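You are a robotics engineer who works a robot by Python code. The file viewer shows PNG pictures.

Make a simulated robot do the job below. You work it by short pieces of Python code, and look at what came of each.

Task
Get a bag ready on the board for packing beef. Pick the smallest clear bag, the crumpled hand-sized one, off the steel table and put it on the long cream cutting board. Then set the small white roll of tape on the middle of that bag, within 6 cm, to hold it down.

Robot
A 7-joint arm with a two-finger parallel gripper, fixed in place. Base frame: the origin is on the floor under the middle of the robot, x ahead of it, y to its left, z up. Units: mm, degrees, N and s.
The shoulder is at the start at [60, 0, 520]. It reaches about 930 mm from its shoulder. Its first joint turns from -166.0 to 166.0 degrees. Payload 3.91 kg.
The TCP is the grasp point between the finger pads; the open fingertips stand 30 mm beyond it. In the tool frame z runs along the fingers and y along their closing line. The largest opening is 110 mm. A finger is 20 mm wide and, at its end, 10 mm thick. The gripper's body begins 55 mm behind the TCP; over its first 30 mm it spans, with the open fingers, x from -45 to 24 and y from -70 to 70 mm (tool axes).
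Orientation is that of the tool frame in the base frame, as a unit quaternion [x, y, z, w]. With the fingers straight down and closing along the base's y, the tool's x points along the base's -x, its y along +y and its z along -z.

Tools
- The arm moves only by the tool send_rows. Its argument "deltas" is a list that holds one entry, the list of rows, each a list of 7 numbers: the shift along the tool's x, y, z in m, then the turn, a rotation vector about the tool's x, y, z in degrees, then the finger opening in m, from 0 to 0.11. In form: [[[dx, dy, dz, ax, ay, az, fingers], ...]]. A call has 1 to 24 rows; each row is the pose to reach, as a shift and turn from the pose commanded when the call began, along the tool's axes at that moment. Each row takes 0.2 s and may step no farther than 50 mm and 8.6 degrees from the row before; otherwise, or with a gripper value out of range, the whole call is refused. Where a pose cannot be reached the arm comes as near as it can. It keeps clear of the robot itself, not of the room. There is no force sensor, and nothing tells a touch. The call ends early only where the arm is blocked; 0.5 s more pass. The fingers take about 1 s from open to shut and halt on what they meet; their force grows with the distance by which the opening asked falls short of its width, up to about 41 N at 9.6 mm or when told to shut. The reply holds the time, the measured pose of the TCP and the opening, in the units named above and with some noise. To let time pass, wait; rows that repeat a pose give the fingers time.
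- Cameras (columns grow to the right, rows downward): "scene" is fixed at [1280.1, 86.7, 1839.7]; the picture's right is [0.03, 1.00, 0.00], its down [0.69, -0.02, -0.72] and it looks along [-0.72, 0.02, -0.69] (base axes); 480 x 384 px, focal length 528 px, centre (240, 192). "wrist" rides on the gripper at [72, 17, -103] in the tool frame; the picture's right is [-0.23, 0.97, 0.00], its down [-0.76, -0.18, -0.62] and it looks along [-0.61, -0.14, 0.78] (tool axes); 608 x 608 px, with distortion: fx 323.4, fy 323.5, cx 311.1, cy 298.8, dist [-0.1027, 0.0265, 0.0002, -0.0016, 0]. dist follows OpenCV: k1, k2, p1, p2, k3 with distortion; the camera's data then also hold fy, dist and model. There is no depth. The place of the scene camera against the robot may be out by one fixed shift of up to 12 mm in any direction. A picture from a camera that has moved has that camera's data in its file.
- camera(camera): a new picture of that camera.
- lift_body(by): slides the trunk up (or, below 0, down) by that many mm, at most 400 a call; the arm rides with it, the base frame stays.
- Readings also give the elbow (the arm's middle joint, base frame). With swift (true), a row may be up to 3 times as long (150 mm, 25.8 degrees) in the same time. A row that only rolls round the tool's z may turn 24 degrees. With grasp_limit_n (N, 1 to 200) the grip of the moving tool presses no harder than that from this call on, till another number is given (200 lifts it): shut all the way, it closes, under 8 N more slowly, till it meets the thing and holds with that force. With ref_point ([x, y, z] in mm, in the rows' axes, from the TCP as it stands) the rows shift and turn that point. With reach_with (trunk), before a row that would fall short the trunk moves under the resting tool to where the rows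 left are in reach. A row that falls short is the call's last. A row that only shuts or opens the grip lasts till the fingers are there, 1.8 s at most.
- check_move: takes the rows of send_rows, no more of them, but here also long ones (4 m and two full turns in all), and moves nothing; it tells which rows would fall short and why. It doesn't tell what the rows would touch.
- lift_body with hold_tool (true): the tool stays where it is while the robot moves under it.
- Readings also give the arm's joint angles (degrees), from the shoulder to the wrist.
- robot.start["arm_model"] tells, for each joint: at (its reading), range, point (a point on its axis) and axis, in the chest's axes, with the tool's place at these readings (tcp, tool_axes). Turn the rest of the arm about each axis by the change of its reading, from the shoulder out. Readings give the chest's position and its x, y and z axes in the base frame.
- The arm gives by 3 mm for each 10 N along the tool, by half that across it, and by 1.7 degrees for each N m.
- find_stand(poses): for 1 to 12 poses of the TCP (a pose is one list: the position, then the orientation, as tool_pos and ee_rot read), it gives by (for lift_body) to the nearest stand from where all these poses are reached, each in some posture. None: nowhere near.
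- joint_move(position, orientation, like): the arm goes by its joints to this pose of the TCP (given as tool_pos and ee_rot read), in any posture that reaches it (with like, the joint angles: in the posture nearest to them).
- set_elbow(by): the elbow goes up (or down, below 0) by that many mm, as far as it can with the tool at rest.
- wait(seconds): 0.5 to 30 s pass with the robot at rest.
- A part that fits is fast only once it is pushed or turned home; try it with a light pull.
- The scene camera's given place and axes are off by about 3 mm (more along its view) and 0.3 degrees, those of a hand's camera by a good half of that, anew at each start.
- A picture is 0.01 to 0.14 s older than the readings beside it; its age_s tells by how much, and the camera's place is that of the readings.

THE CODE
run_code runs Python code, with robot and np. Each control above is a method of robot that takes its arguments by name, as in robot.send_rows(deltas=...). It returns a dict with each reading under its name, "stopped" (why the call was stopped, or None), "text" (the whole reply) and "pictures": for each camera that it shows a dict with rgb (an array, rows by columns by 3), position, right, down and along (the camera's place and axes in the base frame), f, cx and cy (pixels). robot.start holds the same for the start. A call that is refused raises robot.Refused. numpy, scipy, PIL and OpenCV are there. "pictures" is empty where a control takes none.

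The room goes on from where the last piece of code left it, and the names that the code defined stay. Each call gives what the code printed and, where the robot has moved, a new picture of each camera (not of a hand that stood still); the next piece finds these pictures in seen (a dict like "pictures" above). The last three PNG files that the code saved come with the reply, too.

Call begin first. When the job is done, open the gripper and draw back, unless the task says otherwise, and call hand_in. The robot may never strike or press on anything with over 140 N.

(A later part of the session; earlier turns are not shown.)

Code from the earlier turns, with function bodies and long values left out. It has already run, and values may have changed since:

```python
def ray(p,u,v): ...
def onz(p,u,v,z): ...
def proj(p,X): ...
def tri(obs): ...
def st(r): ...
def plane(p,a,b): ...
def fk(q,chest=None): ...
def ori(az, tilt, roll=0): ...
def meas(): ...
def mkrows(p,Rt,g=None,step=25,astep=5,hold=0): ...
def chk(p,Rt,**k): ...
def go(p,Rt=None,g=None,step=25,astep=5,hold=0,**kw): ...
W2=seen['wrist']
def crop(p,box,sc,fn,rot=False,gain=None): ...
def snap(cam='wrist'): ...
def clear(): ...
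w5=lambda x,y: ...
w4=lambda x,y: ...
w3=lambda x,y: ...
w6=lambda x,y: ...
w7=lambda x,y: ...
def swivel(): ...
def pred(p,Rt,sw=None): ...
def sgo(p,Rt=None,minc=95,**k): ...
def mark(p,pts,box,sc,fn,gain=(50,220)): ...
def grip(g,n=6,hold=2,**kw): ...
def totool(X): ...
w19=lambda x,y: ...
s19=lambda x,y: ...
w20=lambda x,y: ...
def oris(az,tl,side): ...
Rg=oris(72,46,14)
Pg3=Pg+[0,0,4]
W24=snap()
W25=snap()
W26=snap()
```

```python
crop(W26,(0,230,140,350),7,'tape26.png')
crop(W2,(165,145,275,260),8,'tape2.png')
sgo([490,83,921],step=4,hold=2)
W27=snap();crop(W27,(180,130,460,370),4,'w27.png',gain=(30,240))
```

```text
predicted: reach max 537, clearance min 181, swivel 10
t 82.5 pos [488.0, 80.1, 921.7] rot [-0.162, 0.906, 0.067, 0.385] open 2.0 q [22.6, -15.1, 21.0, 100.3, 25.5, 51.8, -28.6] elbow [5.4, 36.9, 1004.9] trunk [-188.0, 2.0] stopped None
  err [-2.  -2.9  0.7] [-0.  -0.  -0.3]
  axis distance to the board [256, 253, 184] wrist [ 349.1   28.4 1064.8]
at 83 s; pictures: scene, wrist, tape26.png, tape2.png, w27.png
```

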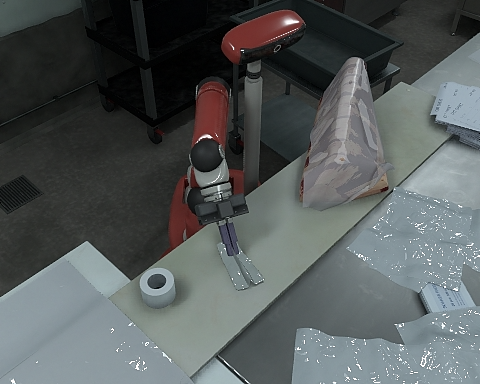

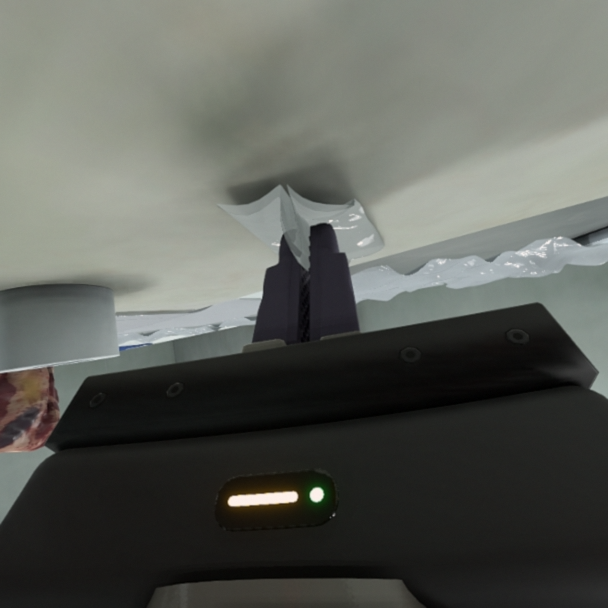

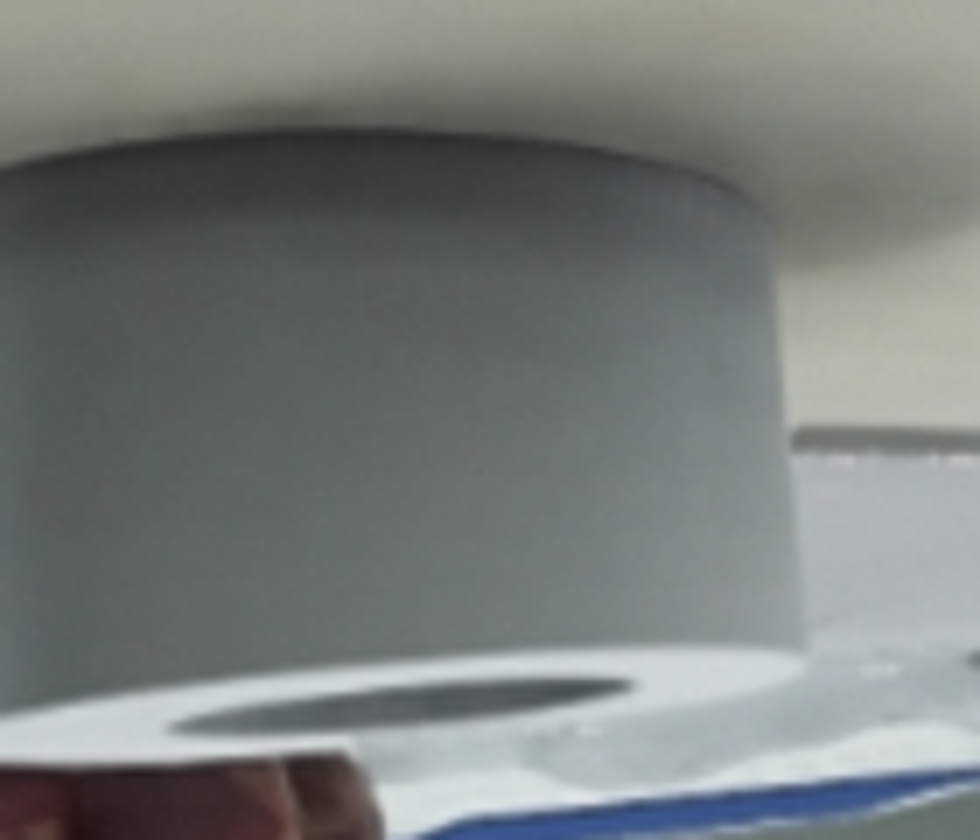

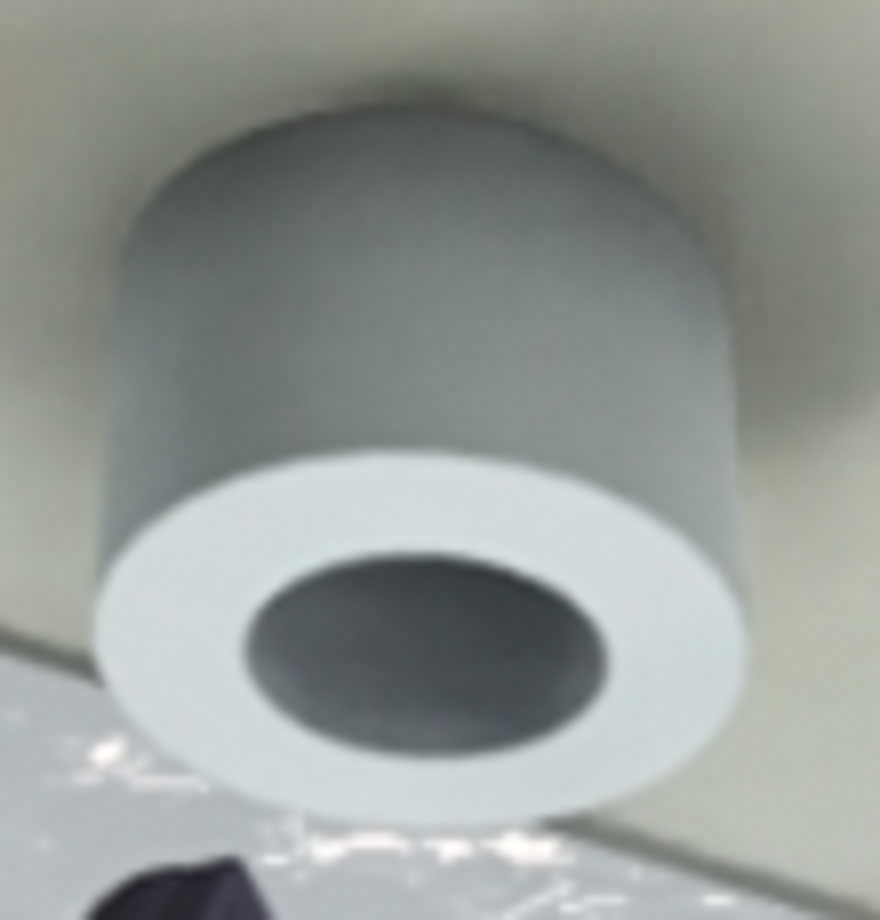

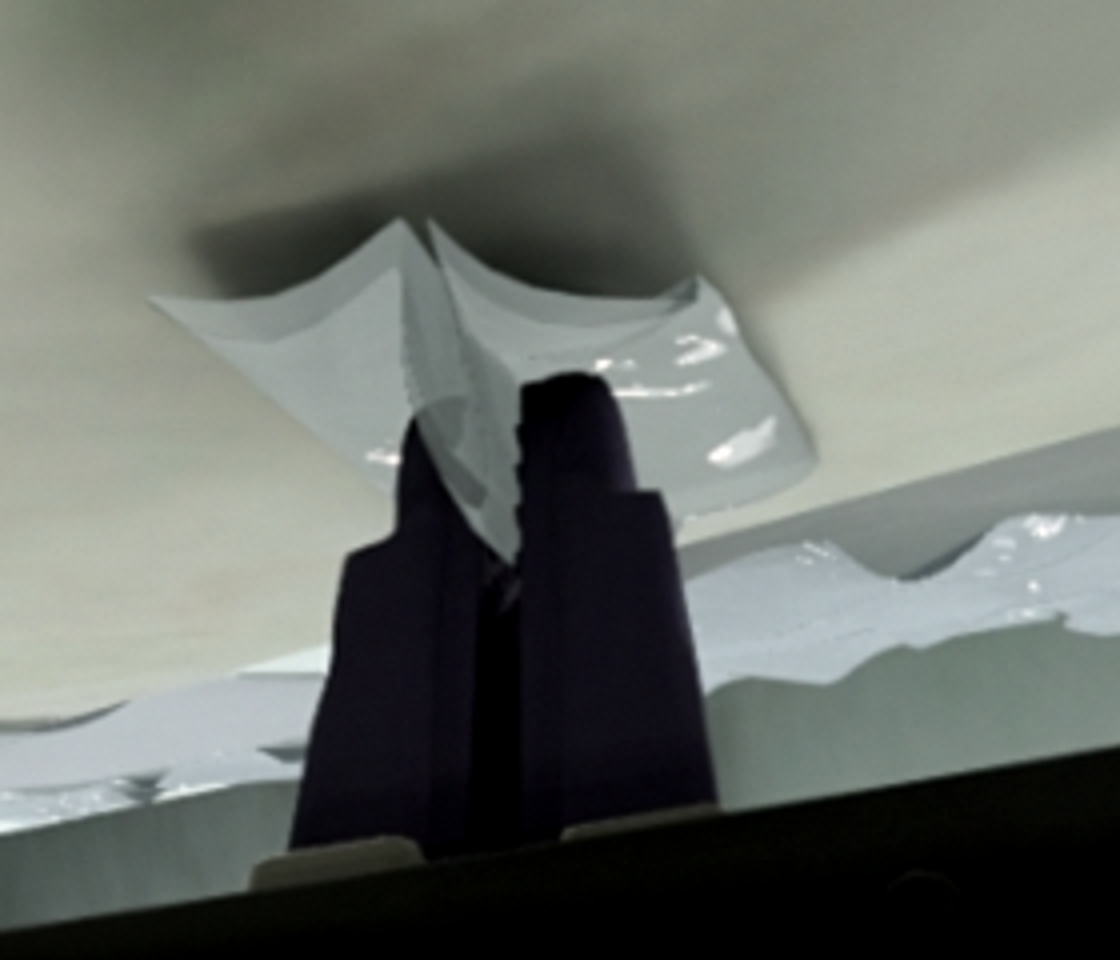

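```python
from scipy.optimize import least_squares
t2=lambda x,y:(W2,165+x/8-.5,145+y/8-.5)
t26=lambda x,y:(W26,x/7-.5,230+y/7-.5)
top=[t2(*a) for a in [(95,620),(400,450),(748,660),(450,828),(200,495),(640,520),(200,770)]]+[t26(*a) for a in [(100,697),(400,658),(650,643),(808,662),(200,765)]]
bot=[t2(*a) for a in [(400,103),(200,160),(620,170)]]+[t26(*a) for a in [(50,158),(350,128),(650,163)]]+[(W27,60,284.5)]
inn=[t2(*a) for a in [(245,650),(420,552),(608,662),(430,757)]]+[t26(*a) for a in [(168,728),(636,684),(400,687),(400,727)]]
def res(x):
    out=[]
    for L,z,rr in((top,x[2],x[4]),(bot,x[3],x[4]),(inn,x[2],x[5])):
        a=np.linspace(0,2*np.pi,720)
        for p,u,v in L:
            uv=proj(p,np.stack([x[0]+rr*np.cos(a),x[1]+rr*np.sin(a),np.full_like(a,z)],1))
            out.append(np.hypot(uv[:,0]-u,uv[:,1]-v).min())
    return out
f=least_squares(res,[605,-74,931,884,33,15],diff_step=1e-4);TP=f.x;print(TP,np.array(f.fun))
sgo([490,83,919],step=4,hold=1)
grip(0.030,n=4,hold=1)
W28=snap();crop(W28,(180,130,460,370),4,'w28.png',gain=(30,240))
crop(snap('scene'),(180,200,320,320),7,'s28.png',gain=(40,200))
```

```text
[602.8 -73.1 935.8 889.2  35.7  20. ] [0.2 0.4 1.2 0.6 0.3 1.5 0.4 0.5 0.2 0.6 1.  1.3 0.9 0.6 0.2 1.2 0.1 0.1
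 0.6 0.4 0.1 1.  0.7 1.  1.  0.8 0.2]
  predicted: reach max 519, clearance min 179, swivel 10
t 83.0 pos [487.6, 81.5, 921.1] rot [-0.162, 0.906, 0.068, 0.385] open 2.0 q [22.6, -15.3, 20.9, 100.7, 25.6, 51.6, -28.8] elbow [4.8, 38.3, 1003.5] trunk [-188.0, 2.0] stopped None
  err [-2.4 -1.5  2.1] [-0.1 -0.  -0.2]
  axis distance to the board [256, 253, 182] wrist [ 348.    28.  1063.4]
t 85.4 pos [487.6, 80.6, 920.9] rot [-0.161, 0.906, 0.069, 0.385] open 30.0 q [22.5, -15.1, 20.7, 100.7, 25.9, 51.5, -28.9] elbow [6.1, 37.3, 1002.3] trunk [-188.0, 2.0] stopped None
at 85 s; pictures: scene, wrist, w28.png, s28.png
```

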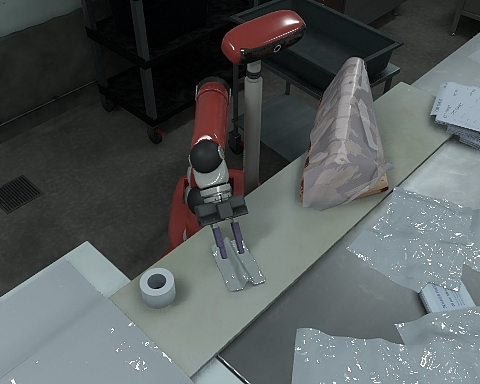

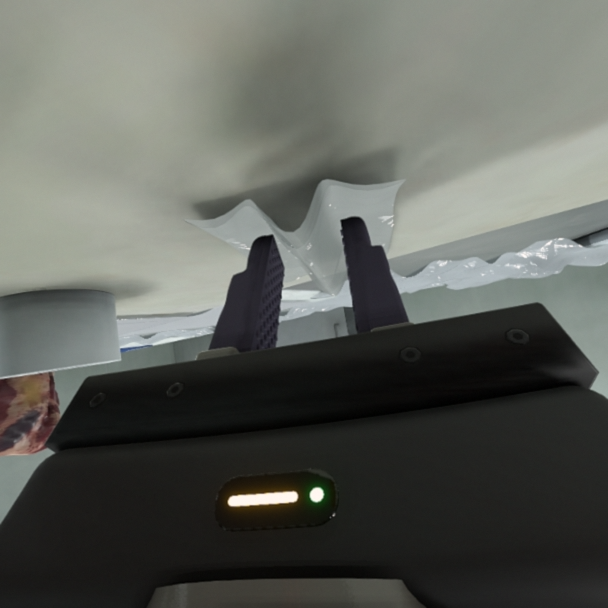

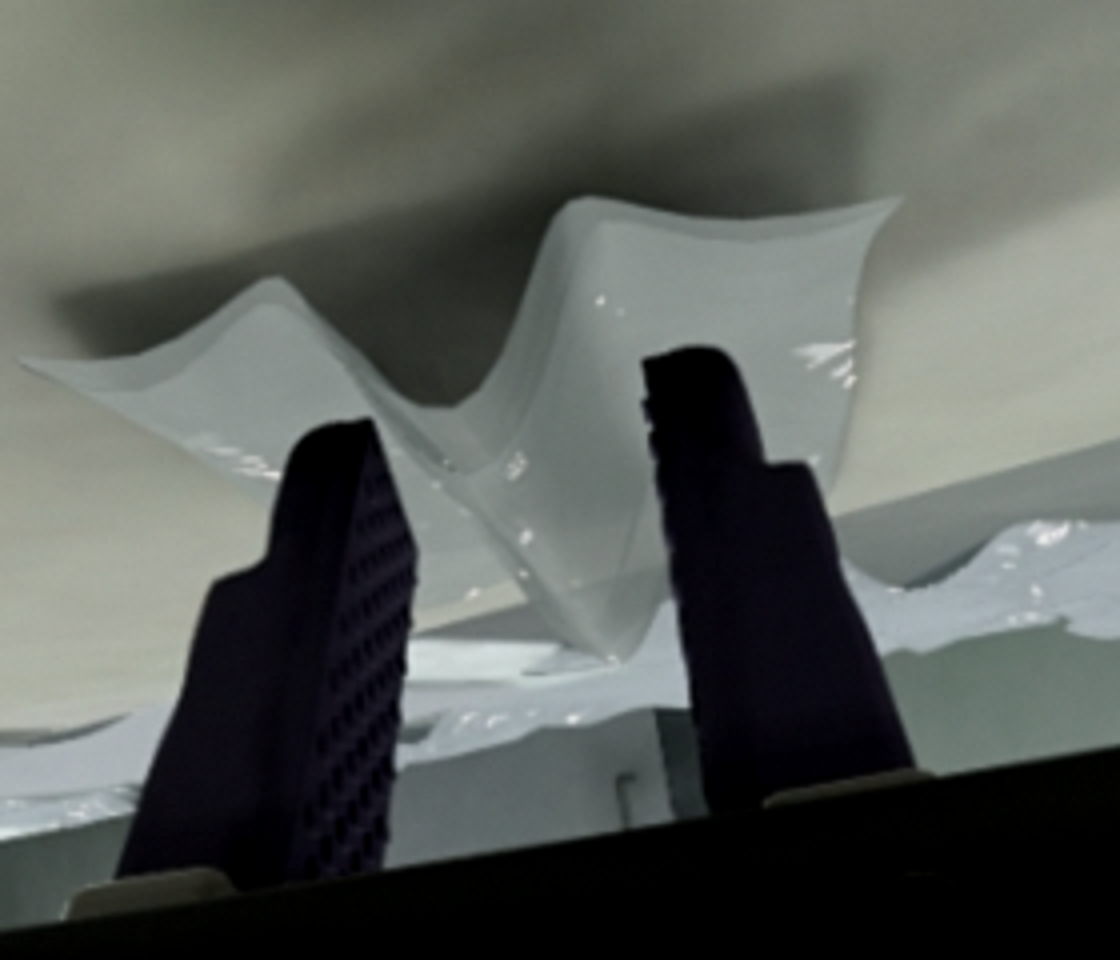

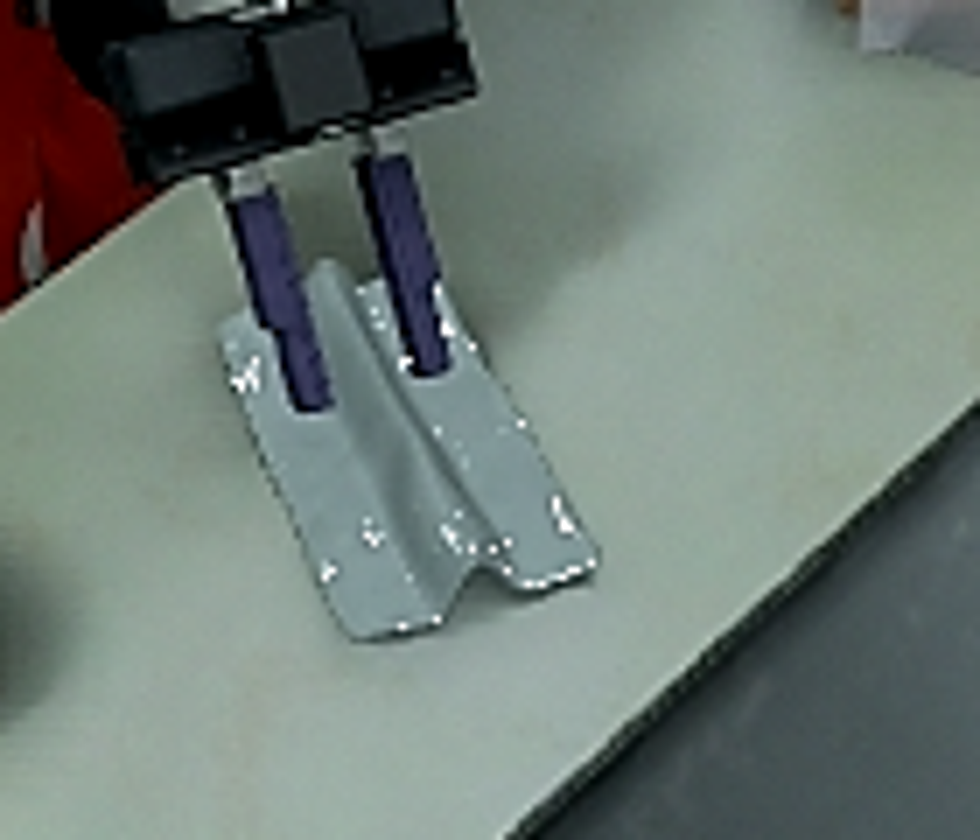

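```python
grip(0.054,n=4,hold=1)
W29=snap();crop(W29,(150,130,470,370),4,'w29.png',gain=(30,240))
crop(snap('scene'),(180,200,320,320),7,'s29.png',gain=(40,200))
```

```text
t 87.4 pos [487.2, 80.4, 921.0] rot [-0.162, 0.907, 0.067, 0.383] open 54.0 q [22.5, -15.1, 20.8, 100.6, 25.6, 51.7, -28.8] elbow [6.1, 37.3, 1002.3] trunk [-188.0, 2.0] stopped None
at 87 s; pictures: scene, wrist, w29.png, s29.png
```

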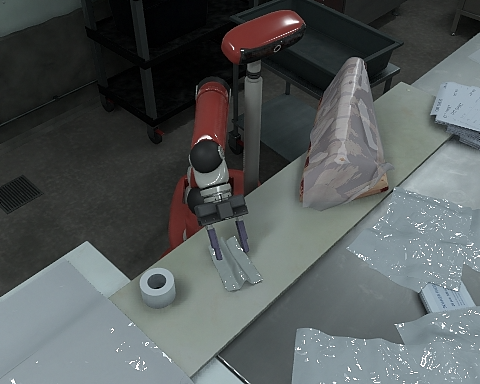

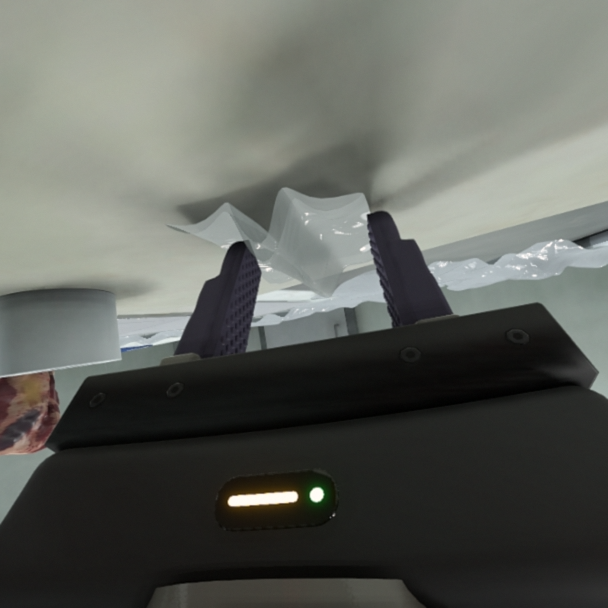

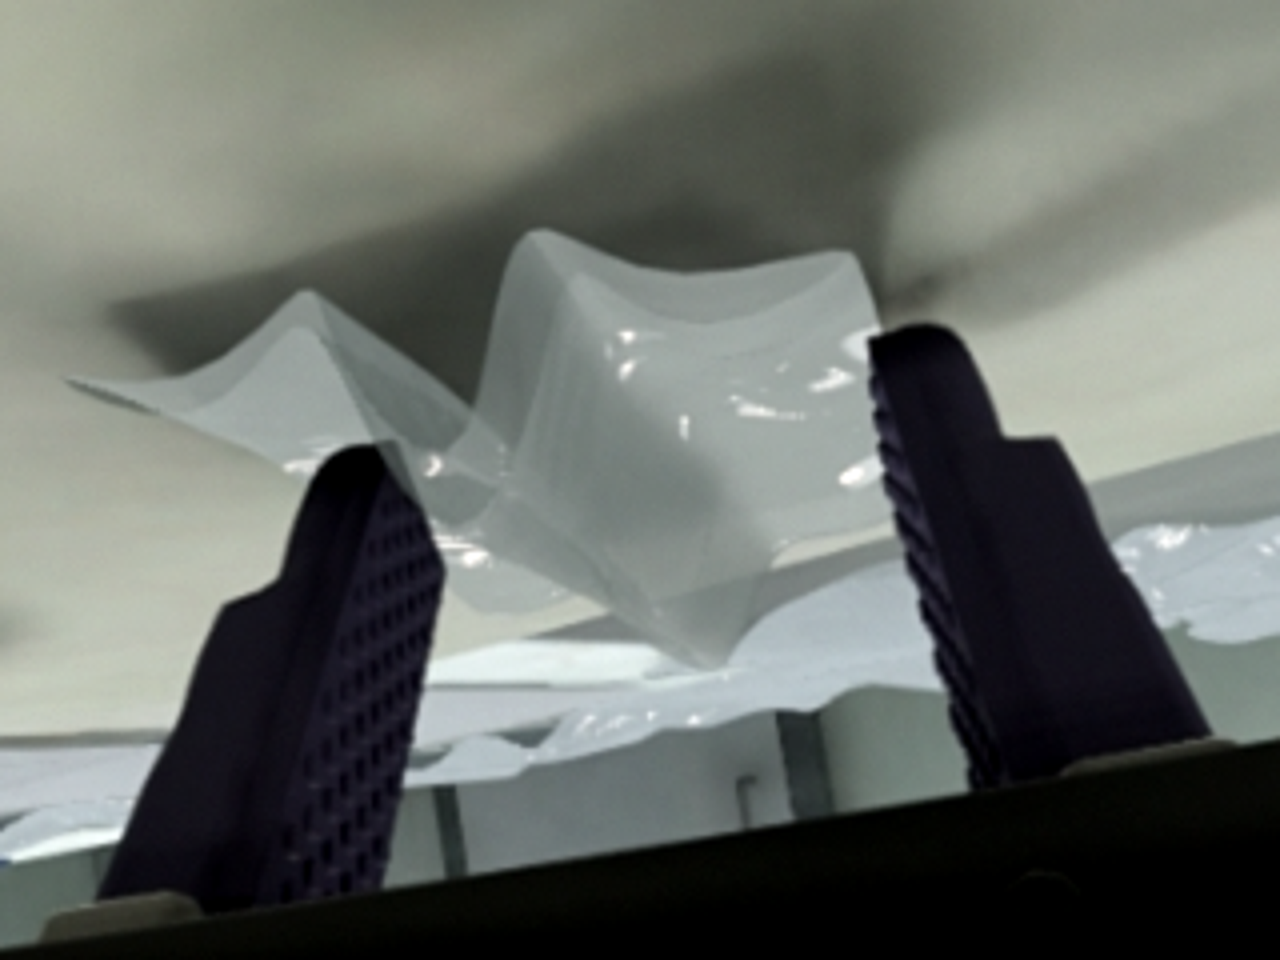

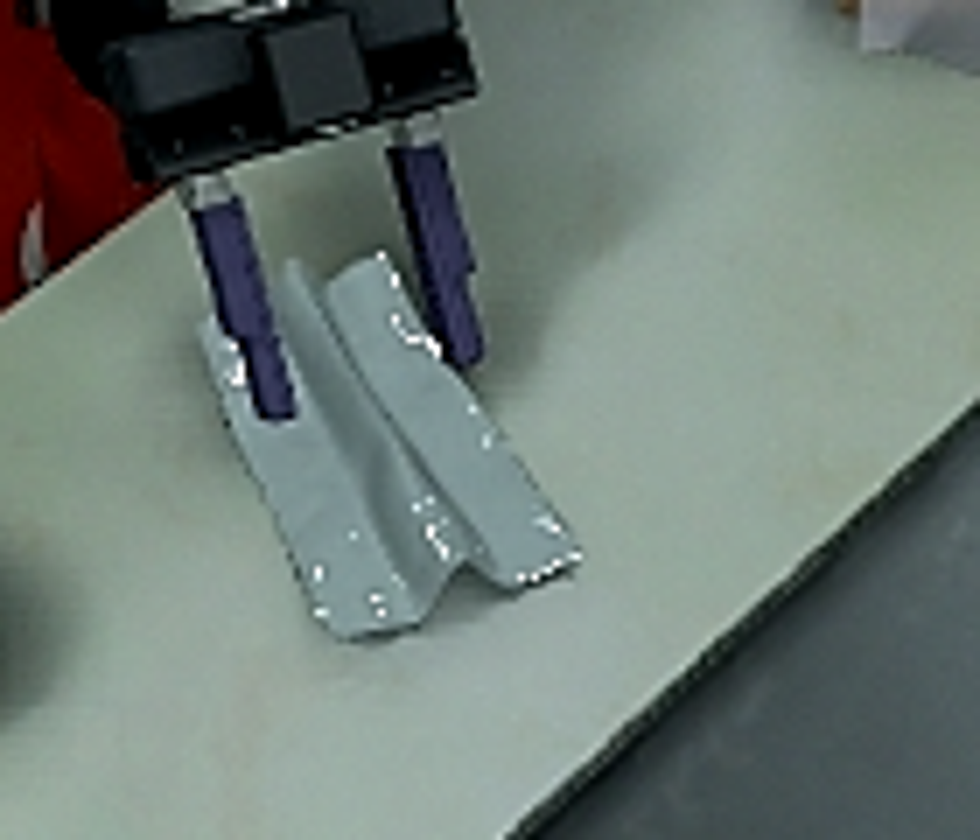

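```python
sgo([480,80,960],step=6,hold=0)
sgo([490,75,1000],ori(22,22),step=12,astep=5,hold=2,g=0.10)
W30=snap();crop(W30,(170,60,470,330),4,'w30.png',gain=(60,240))
S30=snap('scene');crop(S30,(180,200,320,320),7,'s30.png',gain=(40,200))
```

```text
predicted: reach max 547, clearance min 183, swivel 9
t 89.9 pos [479.4, 79.1, 960.2] rot [-0.162, 0.907, 0.067, 0.383] open 54.0 q [22.8, -15.1, 20.2, 93.8, 24.1, 58.2, -26.3] elbow [6.1, 37.3, 1002.3] trunk [-188.0, 2.0] stopped None
  err [-0.6 -0.9  0.2] [-0.   0.2 -0.2]
  axis distance to the board [256, 264, 222] wrist [ 340.1   25.9 1103.5]
  predicted: reach max 663, clearance min 204, swivel 10
t 91.5 pos [490.9, 75.6, 999.9] rot [-0.189, 0.963, 0.035, 0.186] open 99.7 q [19.2, 5.2, 30.5, 59.1, 1.6, 94.9, -11.1] elbow [128.8, -7.3, 1005.9] trunk [-188.0, 2.0] stopped None
  err [ 0.9  0.6 -0.1] [ 0.1  0.2 -0.2]
  axis distance to the board [223, 238, 248] wrist [ 418.4   43.7 1190.8]
at 91 s; pictures: scene, wrist, w30.png, s30.png
```

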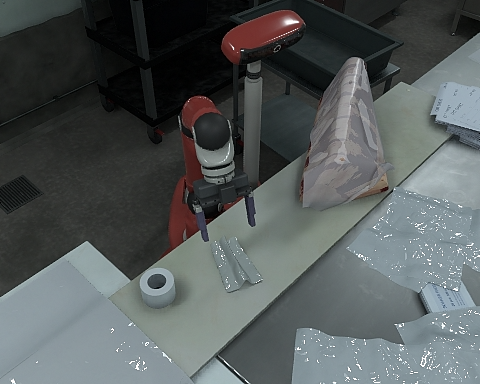

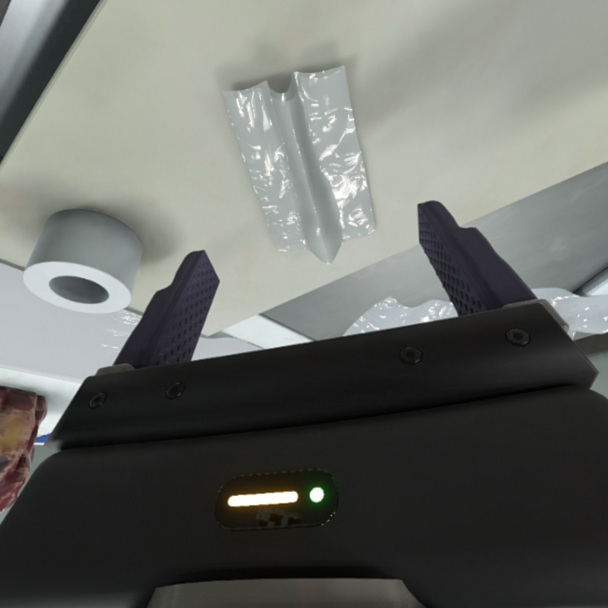

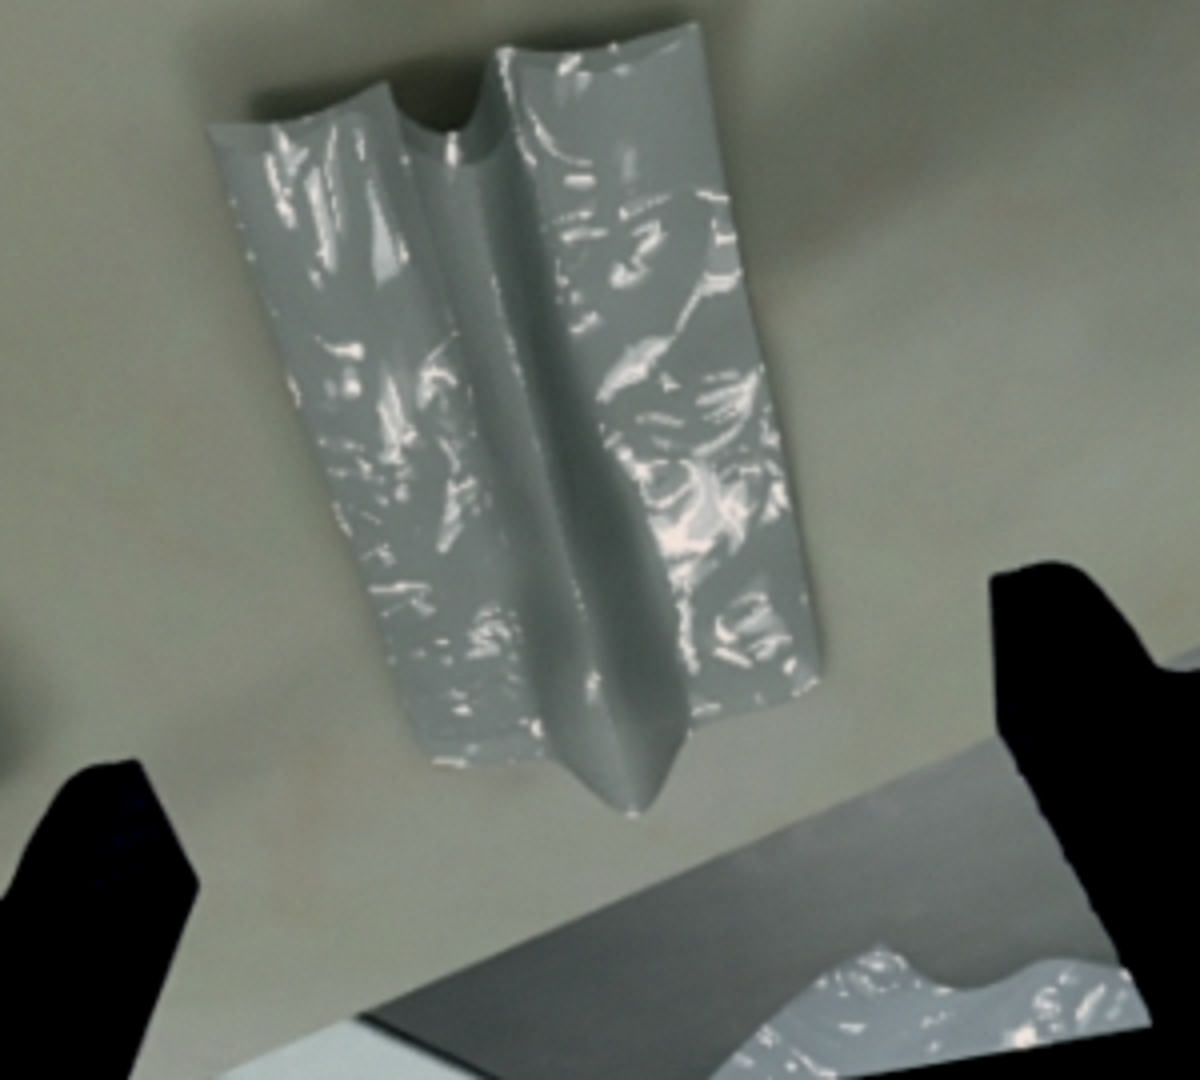

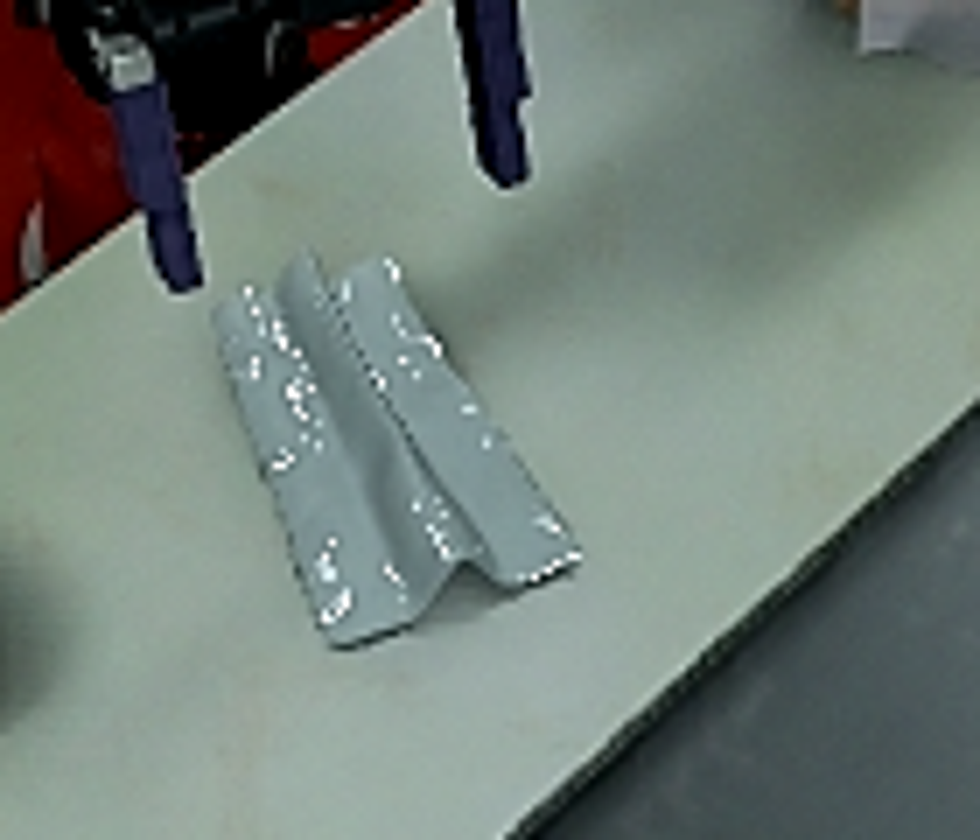

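```python
w30=lambda x,y:(W30,170+x/4-.5,60+y/4-.5)
s30=lambda x,y:(S30,180+x/7-.7,200+y/7-1.8)
B={}
for k,v in {'mR':[w30(208,125),s30(213,310)],'mL':[w30(695,22),s30(392,255)],'fR':[w30(428,765),s30(332,647)],'fL':[w30(822,685),s30(582,562)],
 'rm':[w30(458,168),s30(300,248)],'rf':[w30(632,815),s30(463,556)],'vfR':[w30(548,755),s30(415,622)],'vfL':[w30(692,725),s30(512,590)],'vmR':[w30(385,82),s30(268,305)],'vmL':[w30(500,48),s30(330,288)]}.items():
    X,e=tri(v);B[k]=X;print(k,X,np.array(e))
print(np.mean([B[k] for k in('mR','mL','fR','fL')],0))
t30=lambda u,v:(W30,u,v)
print(tri([t30(78.5,289.5),t2(426,655)]),tri([t30(78.5,289.5),t26(402,707)]))
```

```text
mR [471.9  35.6 897.1] [0.5 0.5]
mL [451.1  94.5 898.8] [1.9 1.9]
fR [604.8  74.5 891.2] [0.3 0.3]
fL [573.7 153.7 890.2] [0.5 0.5]
rm [463.3  65.2 917.6] [0.4 0.4]
rf [588.9 114.5 914.5] [1.3 1.3]
vfR [597.4  99.9 893. ] [0.8 0.8]
vfL [586.  129.7 892.4] [1.7 1.7]
vmR [466.3  55.5 892.6] [1.3 1.3]
vmL [460.   72.9 892.9] [2.3 2.3]
[525.4  89.6 894.3]
(array([606.1, -74.8, 932.6]), [0.4659029994472682, 0.4659029994472425]) (array([601. , -71.5, 936.2]), [0.004174276438160042, 0.004174276438165644])
at 91 s; pictures: none, as the robot has not moved
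```

```python
Rs=ori(21.4,12);zs=Rs.apply([0,0,1])
ctr=np.array([527,90.,0])
def tipat(z): return np.array([ctr[0],ctr[1],z])-30*zs
sgo(tipat(925),Rs,g=0.030,step=10,hold=3)
sgo(tipat(897),Rs,step=5,hold=3)
W31=snap();crop(W31,(170,90,470,360),4,'w31.png',gain=(30,240))
crop(snap('scene'),(180,200,320,320),7,'s31.png',gain=(40,200))
```

```text
predicted: reach max 673, clearance min 178, swivel -5
t 93.8 pos [520.5, 87.9, 956.3] rot [-0.187, 0.977, 0.019, 0.1] open 66.6 q [11.8, 14.5, 31.7, 54.4, -7.1, 101.2, -5.4] elbow [186.4, -7.3, 986.8] trunk [-188.0, 2.0] stopped None
  err [-0.7  0.2  2. ] [-0.   0.3 -0.3]
  axis distance to the board [190, 195, 206] wrist [ 480.7   71.3 1157.5]
  predicted: reach max 671, clearance min 179, swivel -12
t 96.4 pos [521.6, 86.5, 927.7] rot [-0.186, 0.977, 0.018, 0.103] open 31.5 q [14.1, 11.6, 31.1, 63.3, -4.8, 94.7, -6.6] elbow [168.2, -7.6, 993.8] trunk [-188.0, 2.0] stopped None
  err [ 0.4 -1.2  1.4] [ 0.1 -0.  -0.2]
  axis distance to the board [201, 202, 202] wrist [ 480.4   69.9 1128.9]
at 96 s; pictures: scene, wrist, w31.png, s31.png
```

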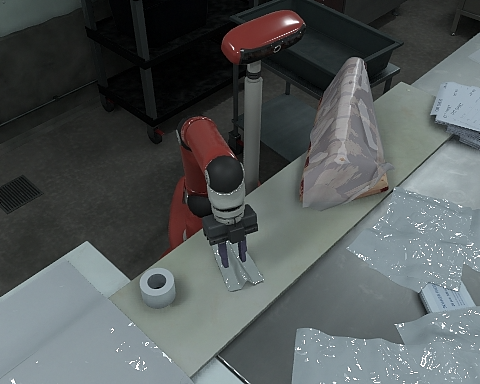

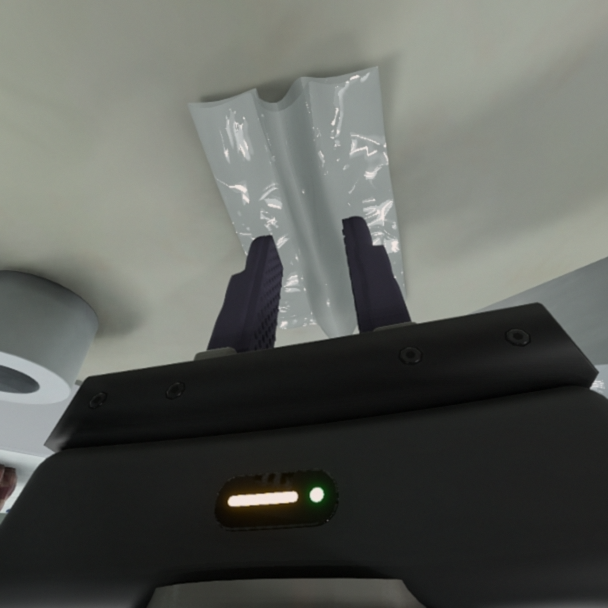

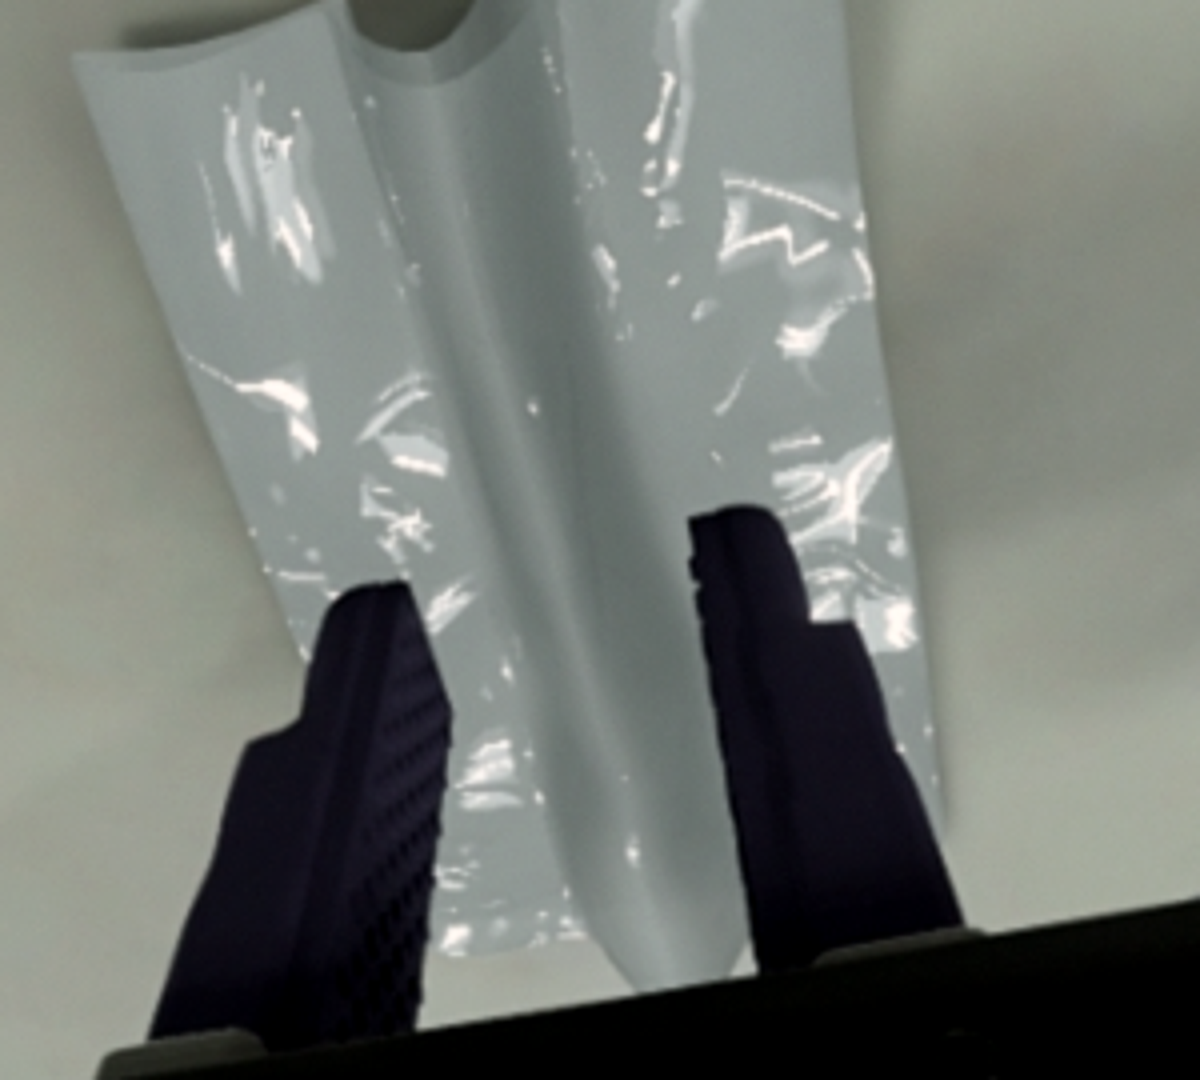

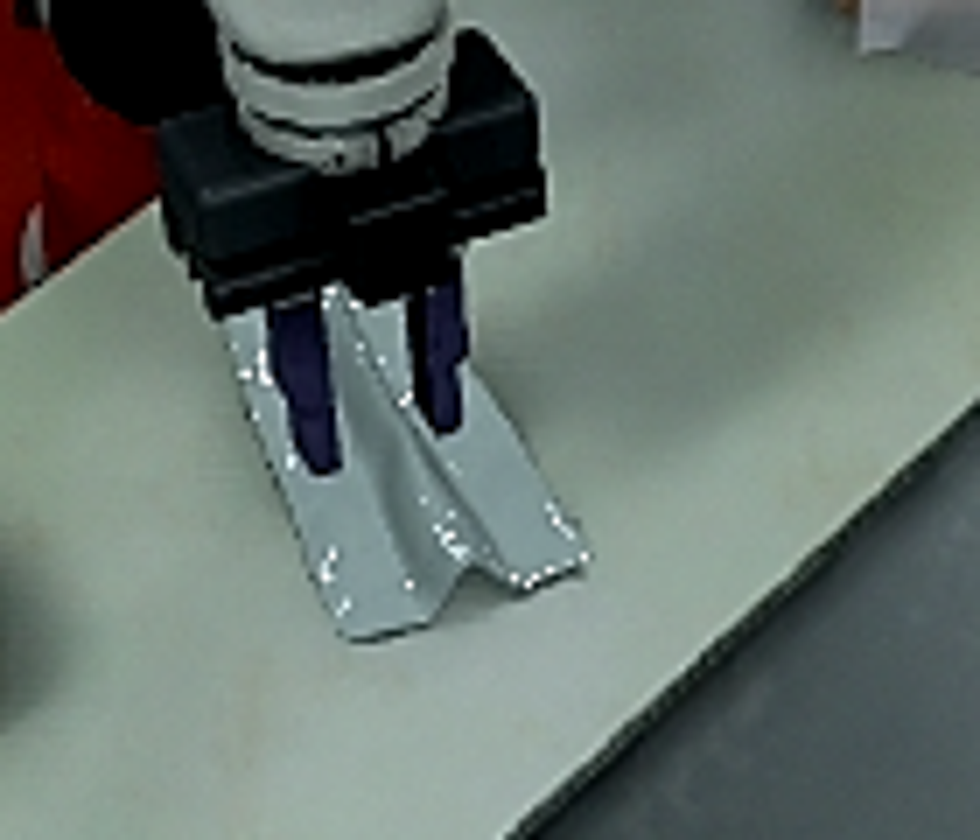

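```python
for z in (893,890,887):
    sgo(tipat(z),Rs,step=3,hold=2)
W32=snap();crop(W32,(170,90,470,360),4,'w32.png',gain=(30,240))
```

```text
predicted: reach max 651, clearance min 178, swivel -9
t 97.4 pos [520.2, 87.7, 922.6] rot [-0.185, 0.977, 0.018, 0.1] open 28.6 q [14.2, 11.4, 31.0, 64.2, -4.8, 94.2, -6.7] elbow [168.2, -7.6, 993.8] trunk [-188.0, 2.0] stopped None
  err [-1.  -0.   0.3] [ 0.1  0.3 -0.1]
  axis distance to the board [202, 202, 200] wrist [ 480.9   70.1 1125.2]
  predicted: reach max 648, clearance min 177, swivel -9
t 98.3 pos [521.0, 86.8, 921.1] rot [-0.185, 0.977, 0.022, 0.103] open 29.8 q [14.5, 11.1, 30.9, 65.0, -4.2, 93.3, -6.8] elbow [166.8, -9.4, 992.5] trunk [-188.0, 2.0] stopped None
  err [-0.2 -0.9  1.8] [-0.3 -0.1 -0. ]
  axis distance to the board [204, 203, 200] wrist [ 480.3   68.8 1122.8]
  predicted: reach max 646, clearance min 176, swivel -9
t 99.2 pos [520.3, 86.2, 921.5] rot [-0.185, 0.977, 0.021, 0.105] open 29.8 q [14.7, 10.8, 30.9, 65.5, -4.0, 92.8, -7.0] elbow [165.4, -4.4, 992.2] trunk [-188.0, 2.0] stopped None
  err [-0.9 -1.5  5.2] [-0.1 -0.3 -0. ]
  axis distance to the board [205, 204, 200] wrist [ 478.5   69.2 1122.1]
at 99 s; pictures: scene, wrist, w32.png
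```

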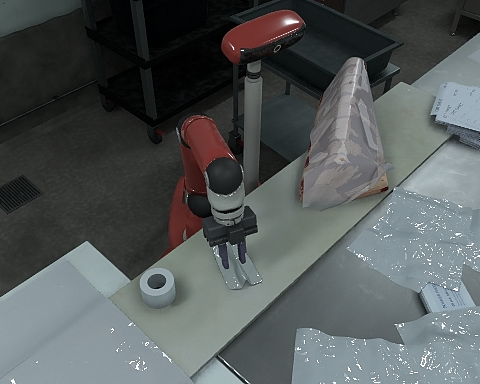

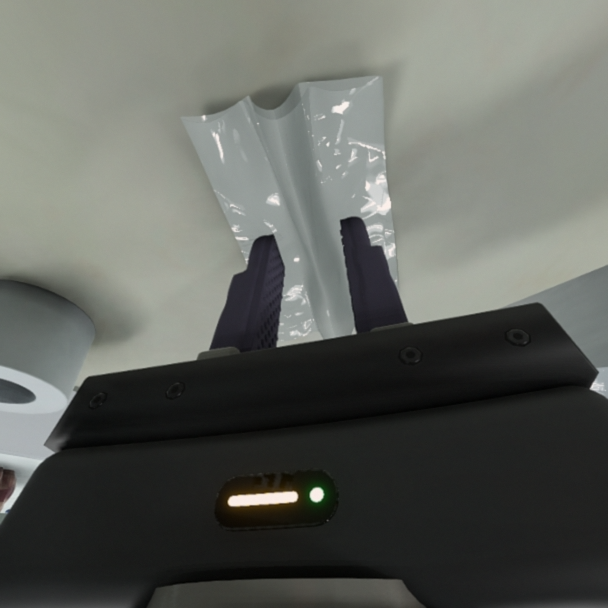

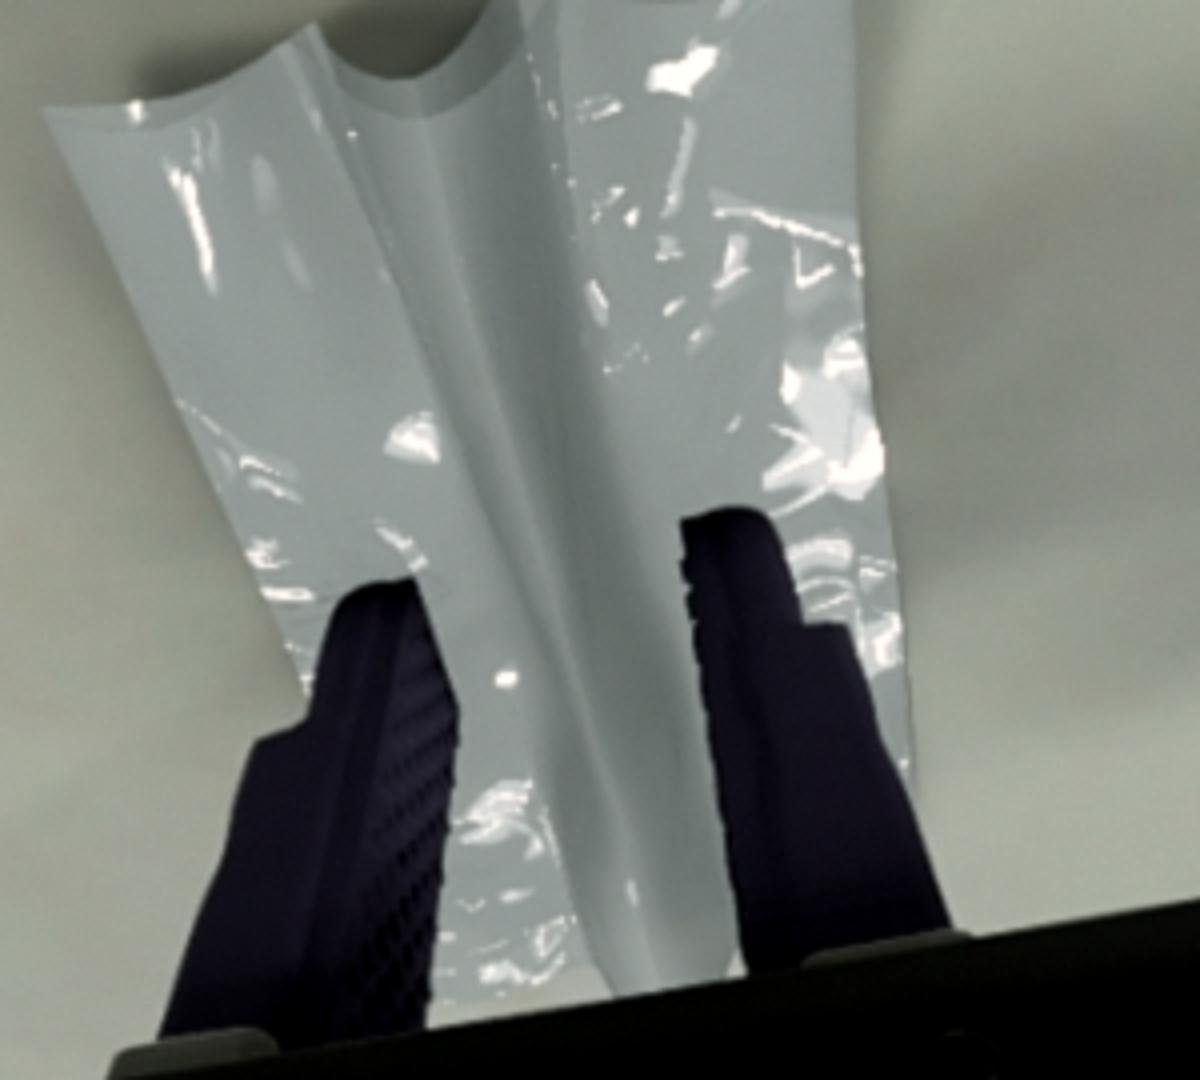

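```python
sgo(tipat(889),Rs,step=3,hold=1)
grip(0.056,n=6,hold=2,grasp_limit_n=20)
W33=snap();crop(W33,(150,70,470,360),4,'w33.png',gain=(30,240))
crop(snap('scene'),(180,200,320,320),7,'s33.png',gain=(40,200))
```

```text
predicted: reach max 645, clearance min 176, swivel -9
t 99.7 pos [520.7, 85.7, 921.5] rot [-0.186, 0.977, 0.021, 0.104] open 29.8 q [14.7, 10.9, 30.8, 65.2, -4.1, 93.1, -7.1] elbow [164.0, -9.0, 995.9] trunk [-188.0, 2.0] stopped None
  err [-0.5 -2.   3.2] [-0.2 -0.2 -0.1]
  axis distance to the board [204, 204, 200] wrist [ 479.    68.1 1122.8]
t 101.7 pos [520.0, 85.4, 921.8] rot [-0.186, 0.977, 0.021, 0.105] open 55.4 q [14.6, 10.9, 30.8, 65.3, -4.2, 93.0, -7.0] elbow [164.5, -8.2, 995.6] trunk [-188.0, 2.0] stopped None
at 102 s; pictures: scene, wrist, w33.png, s33.png
```

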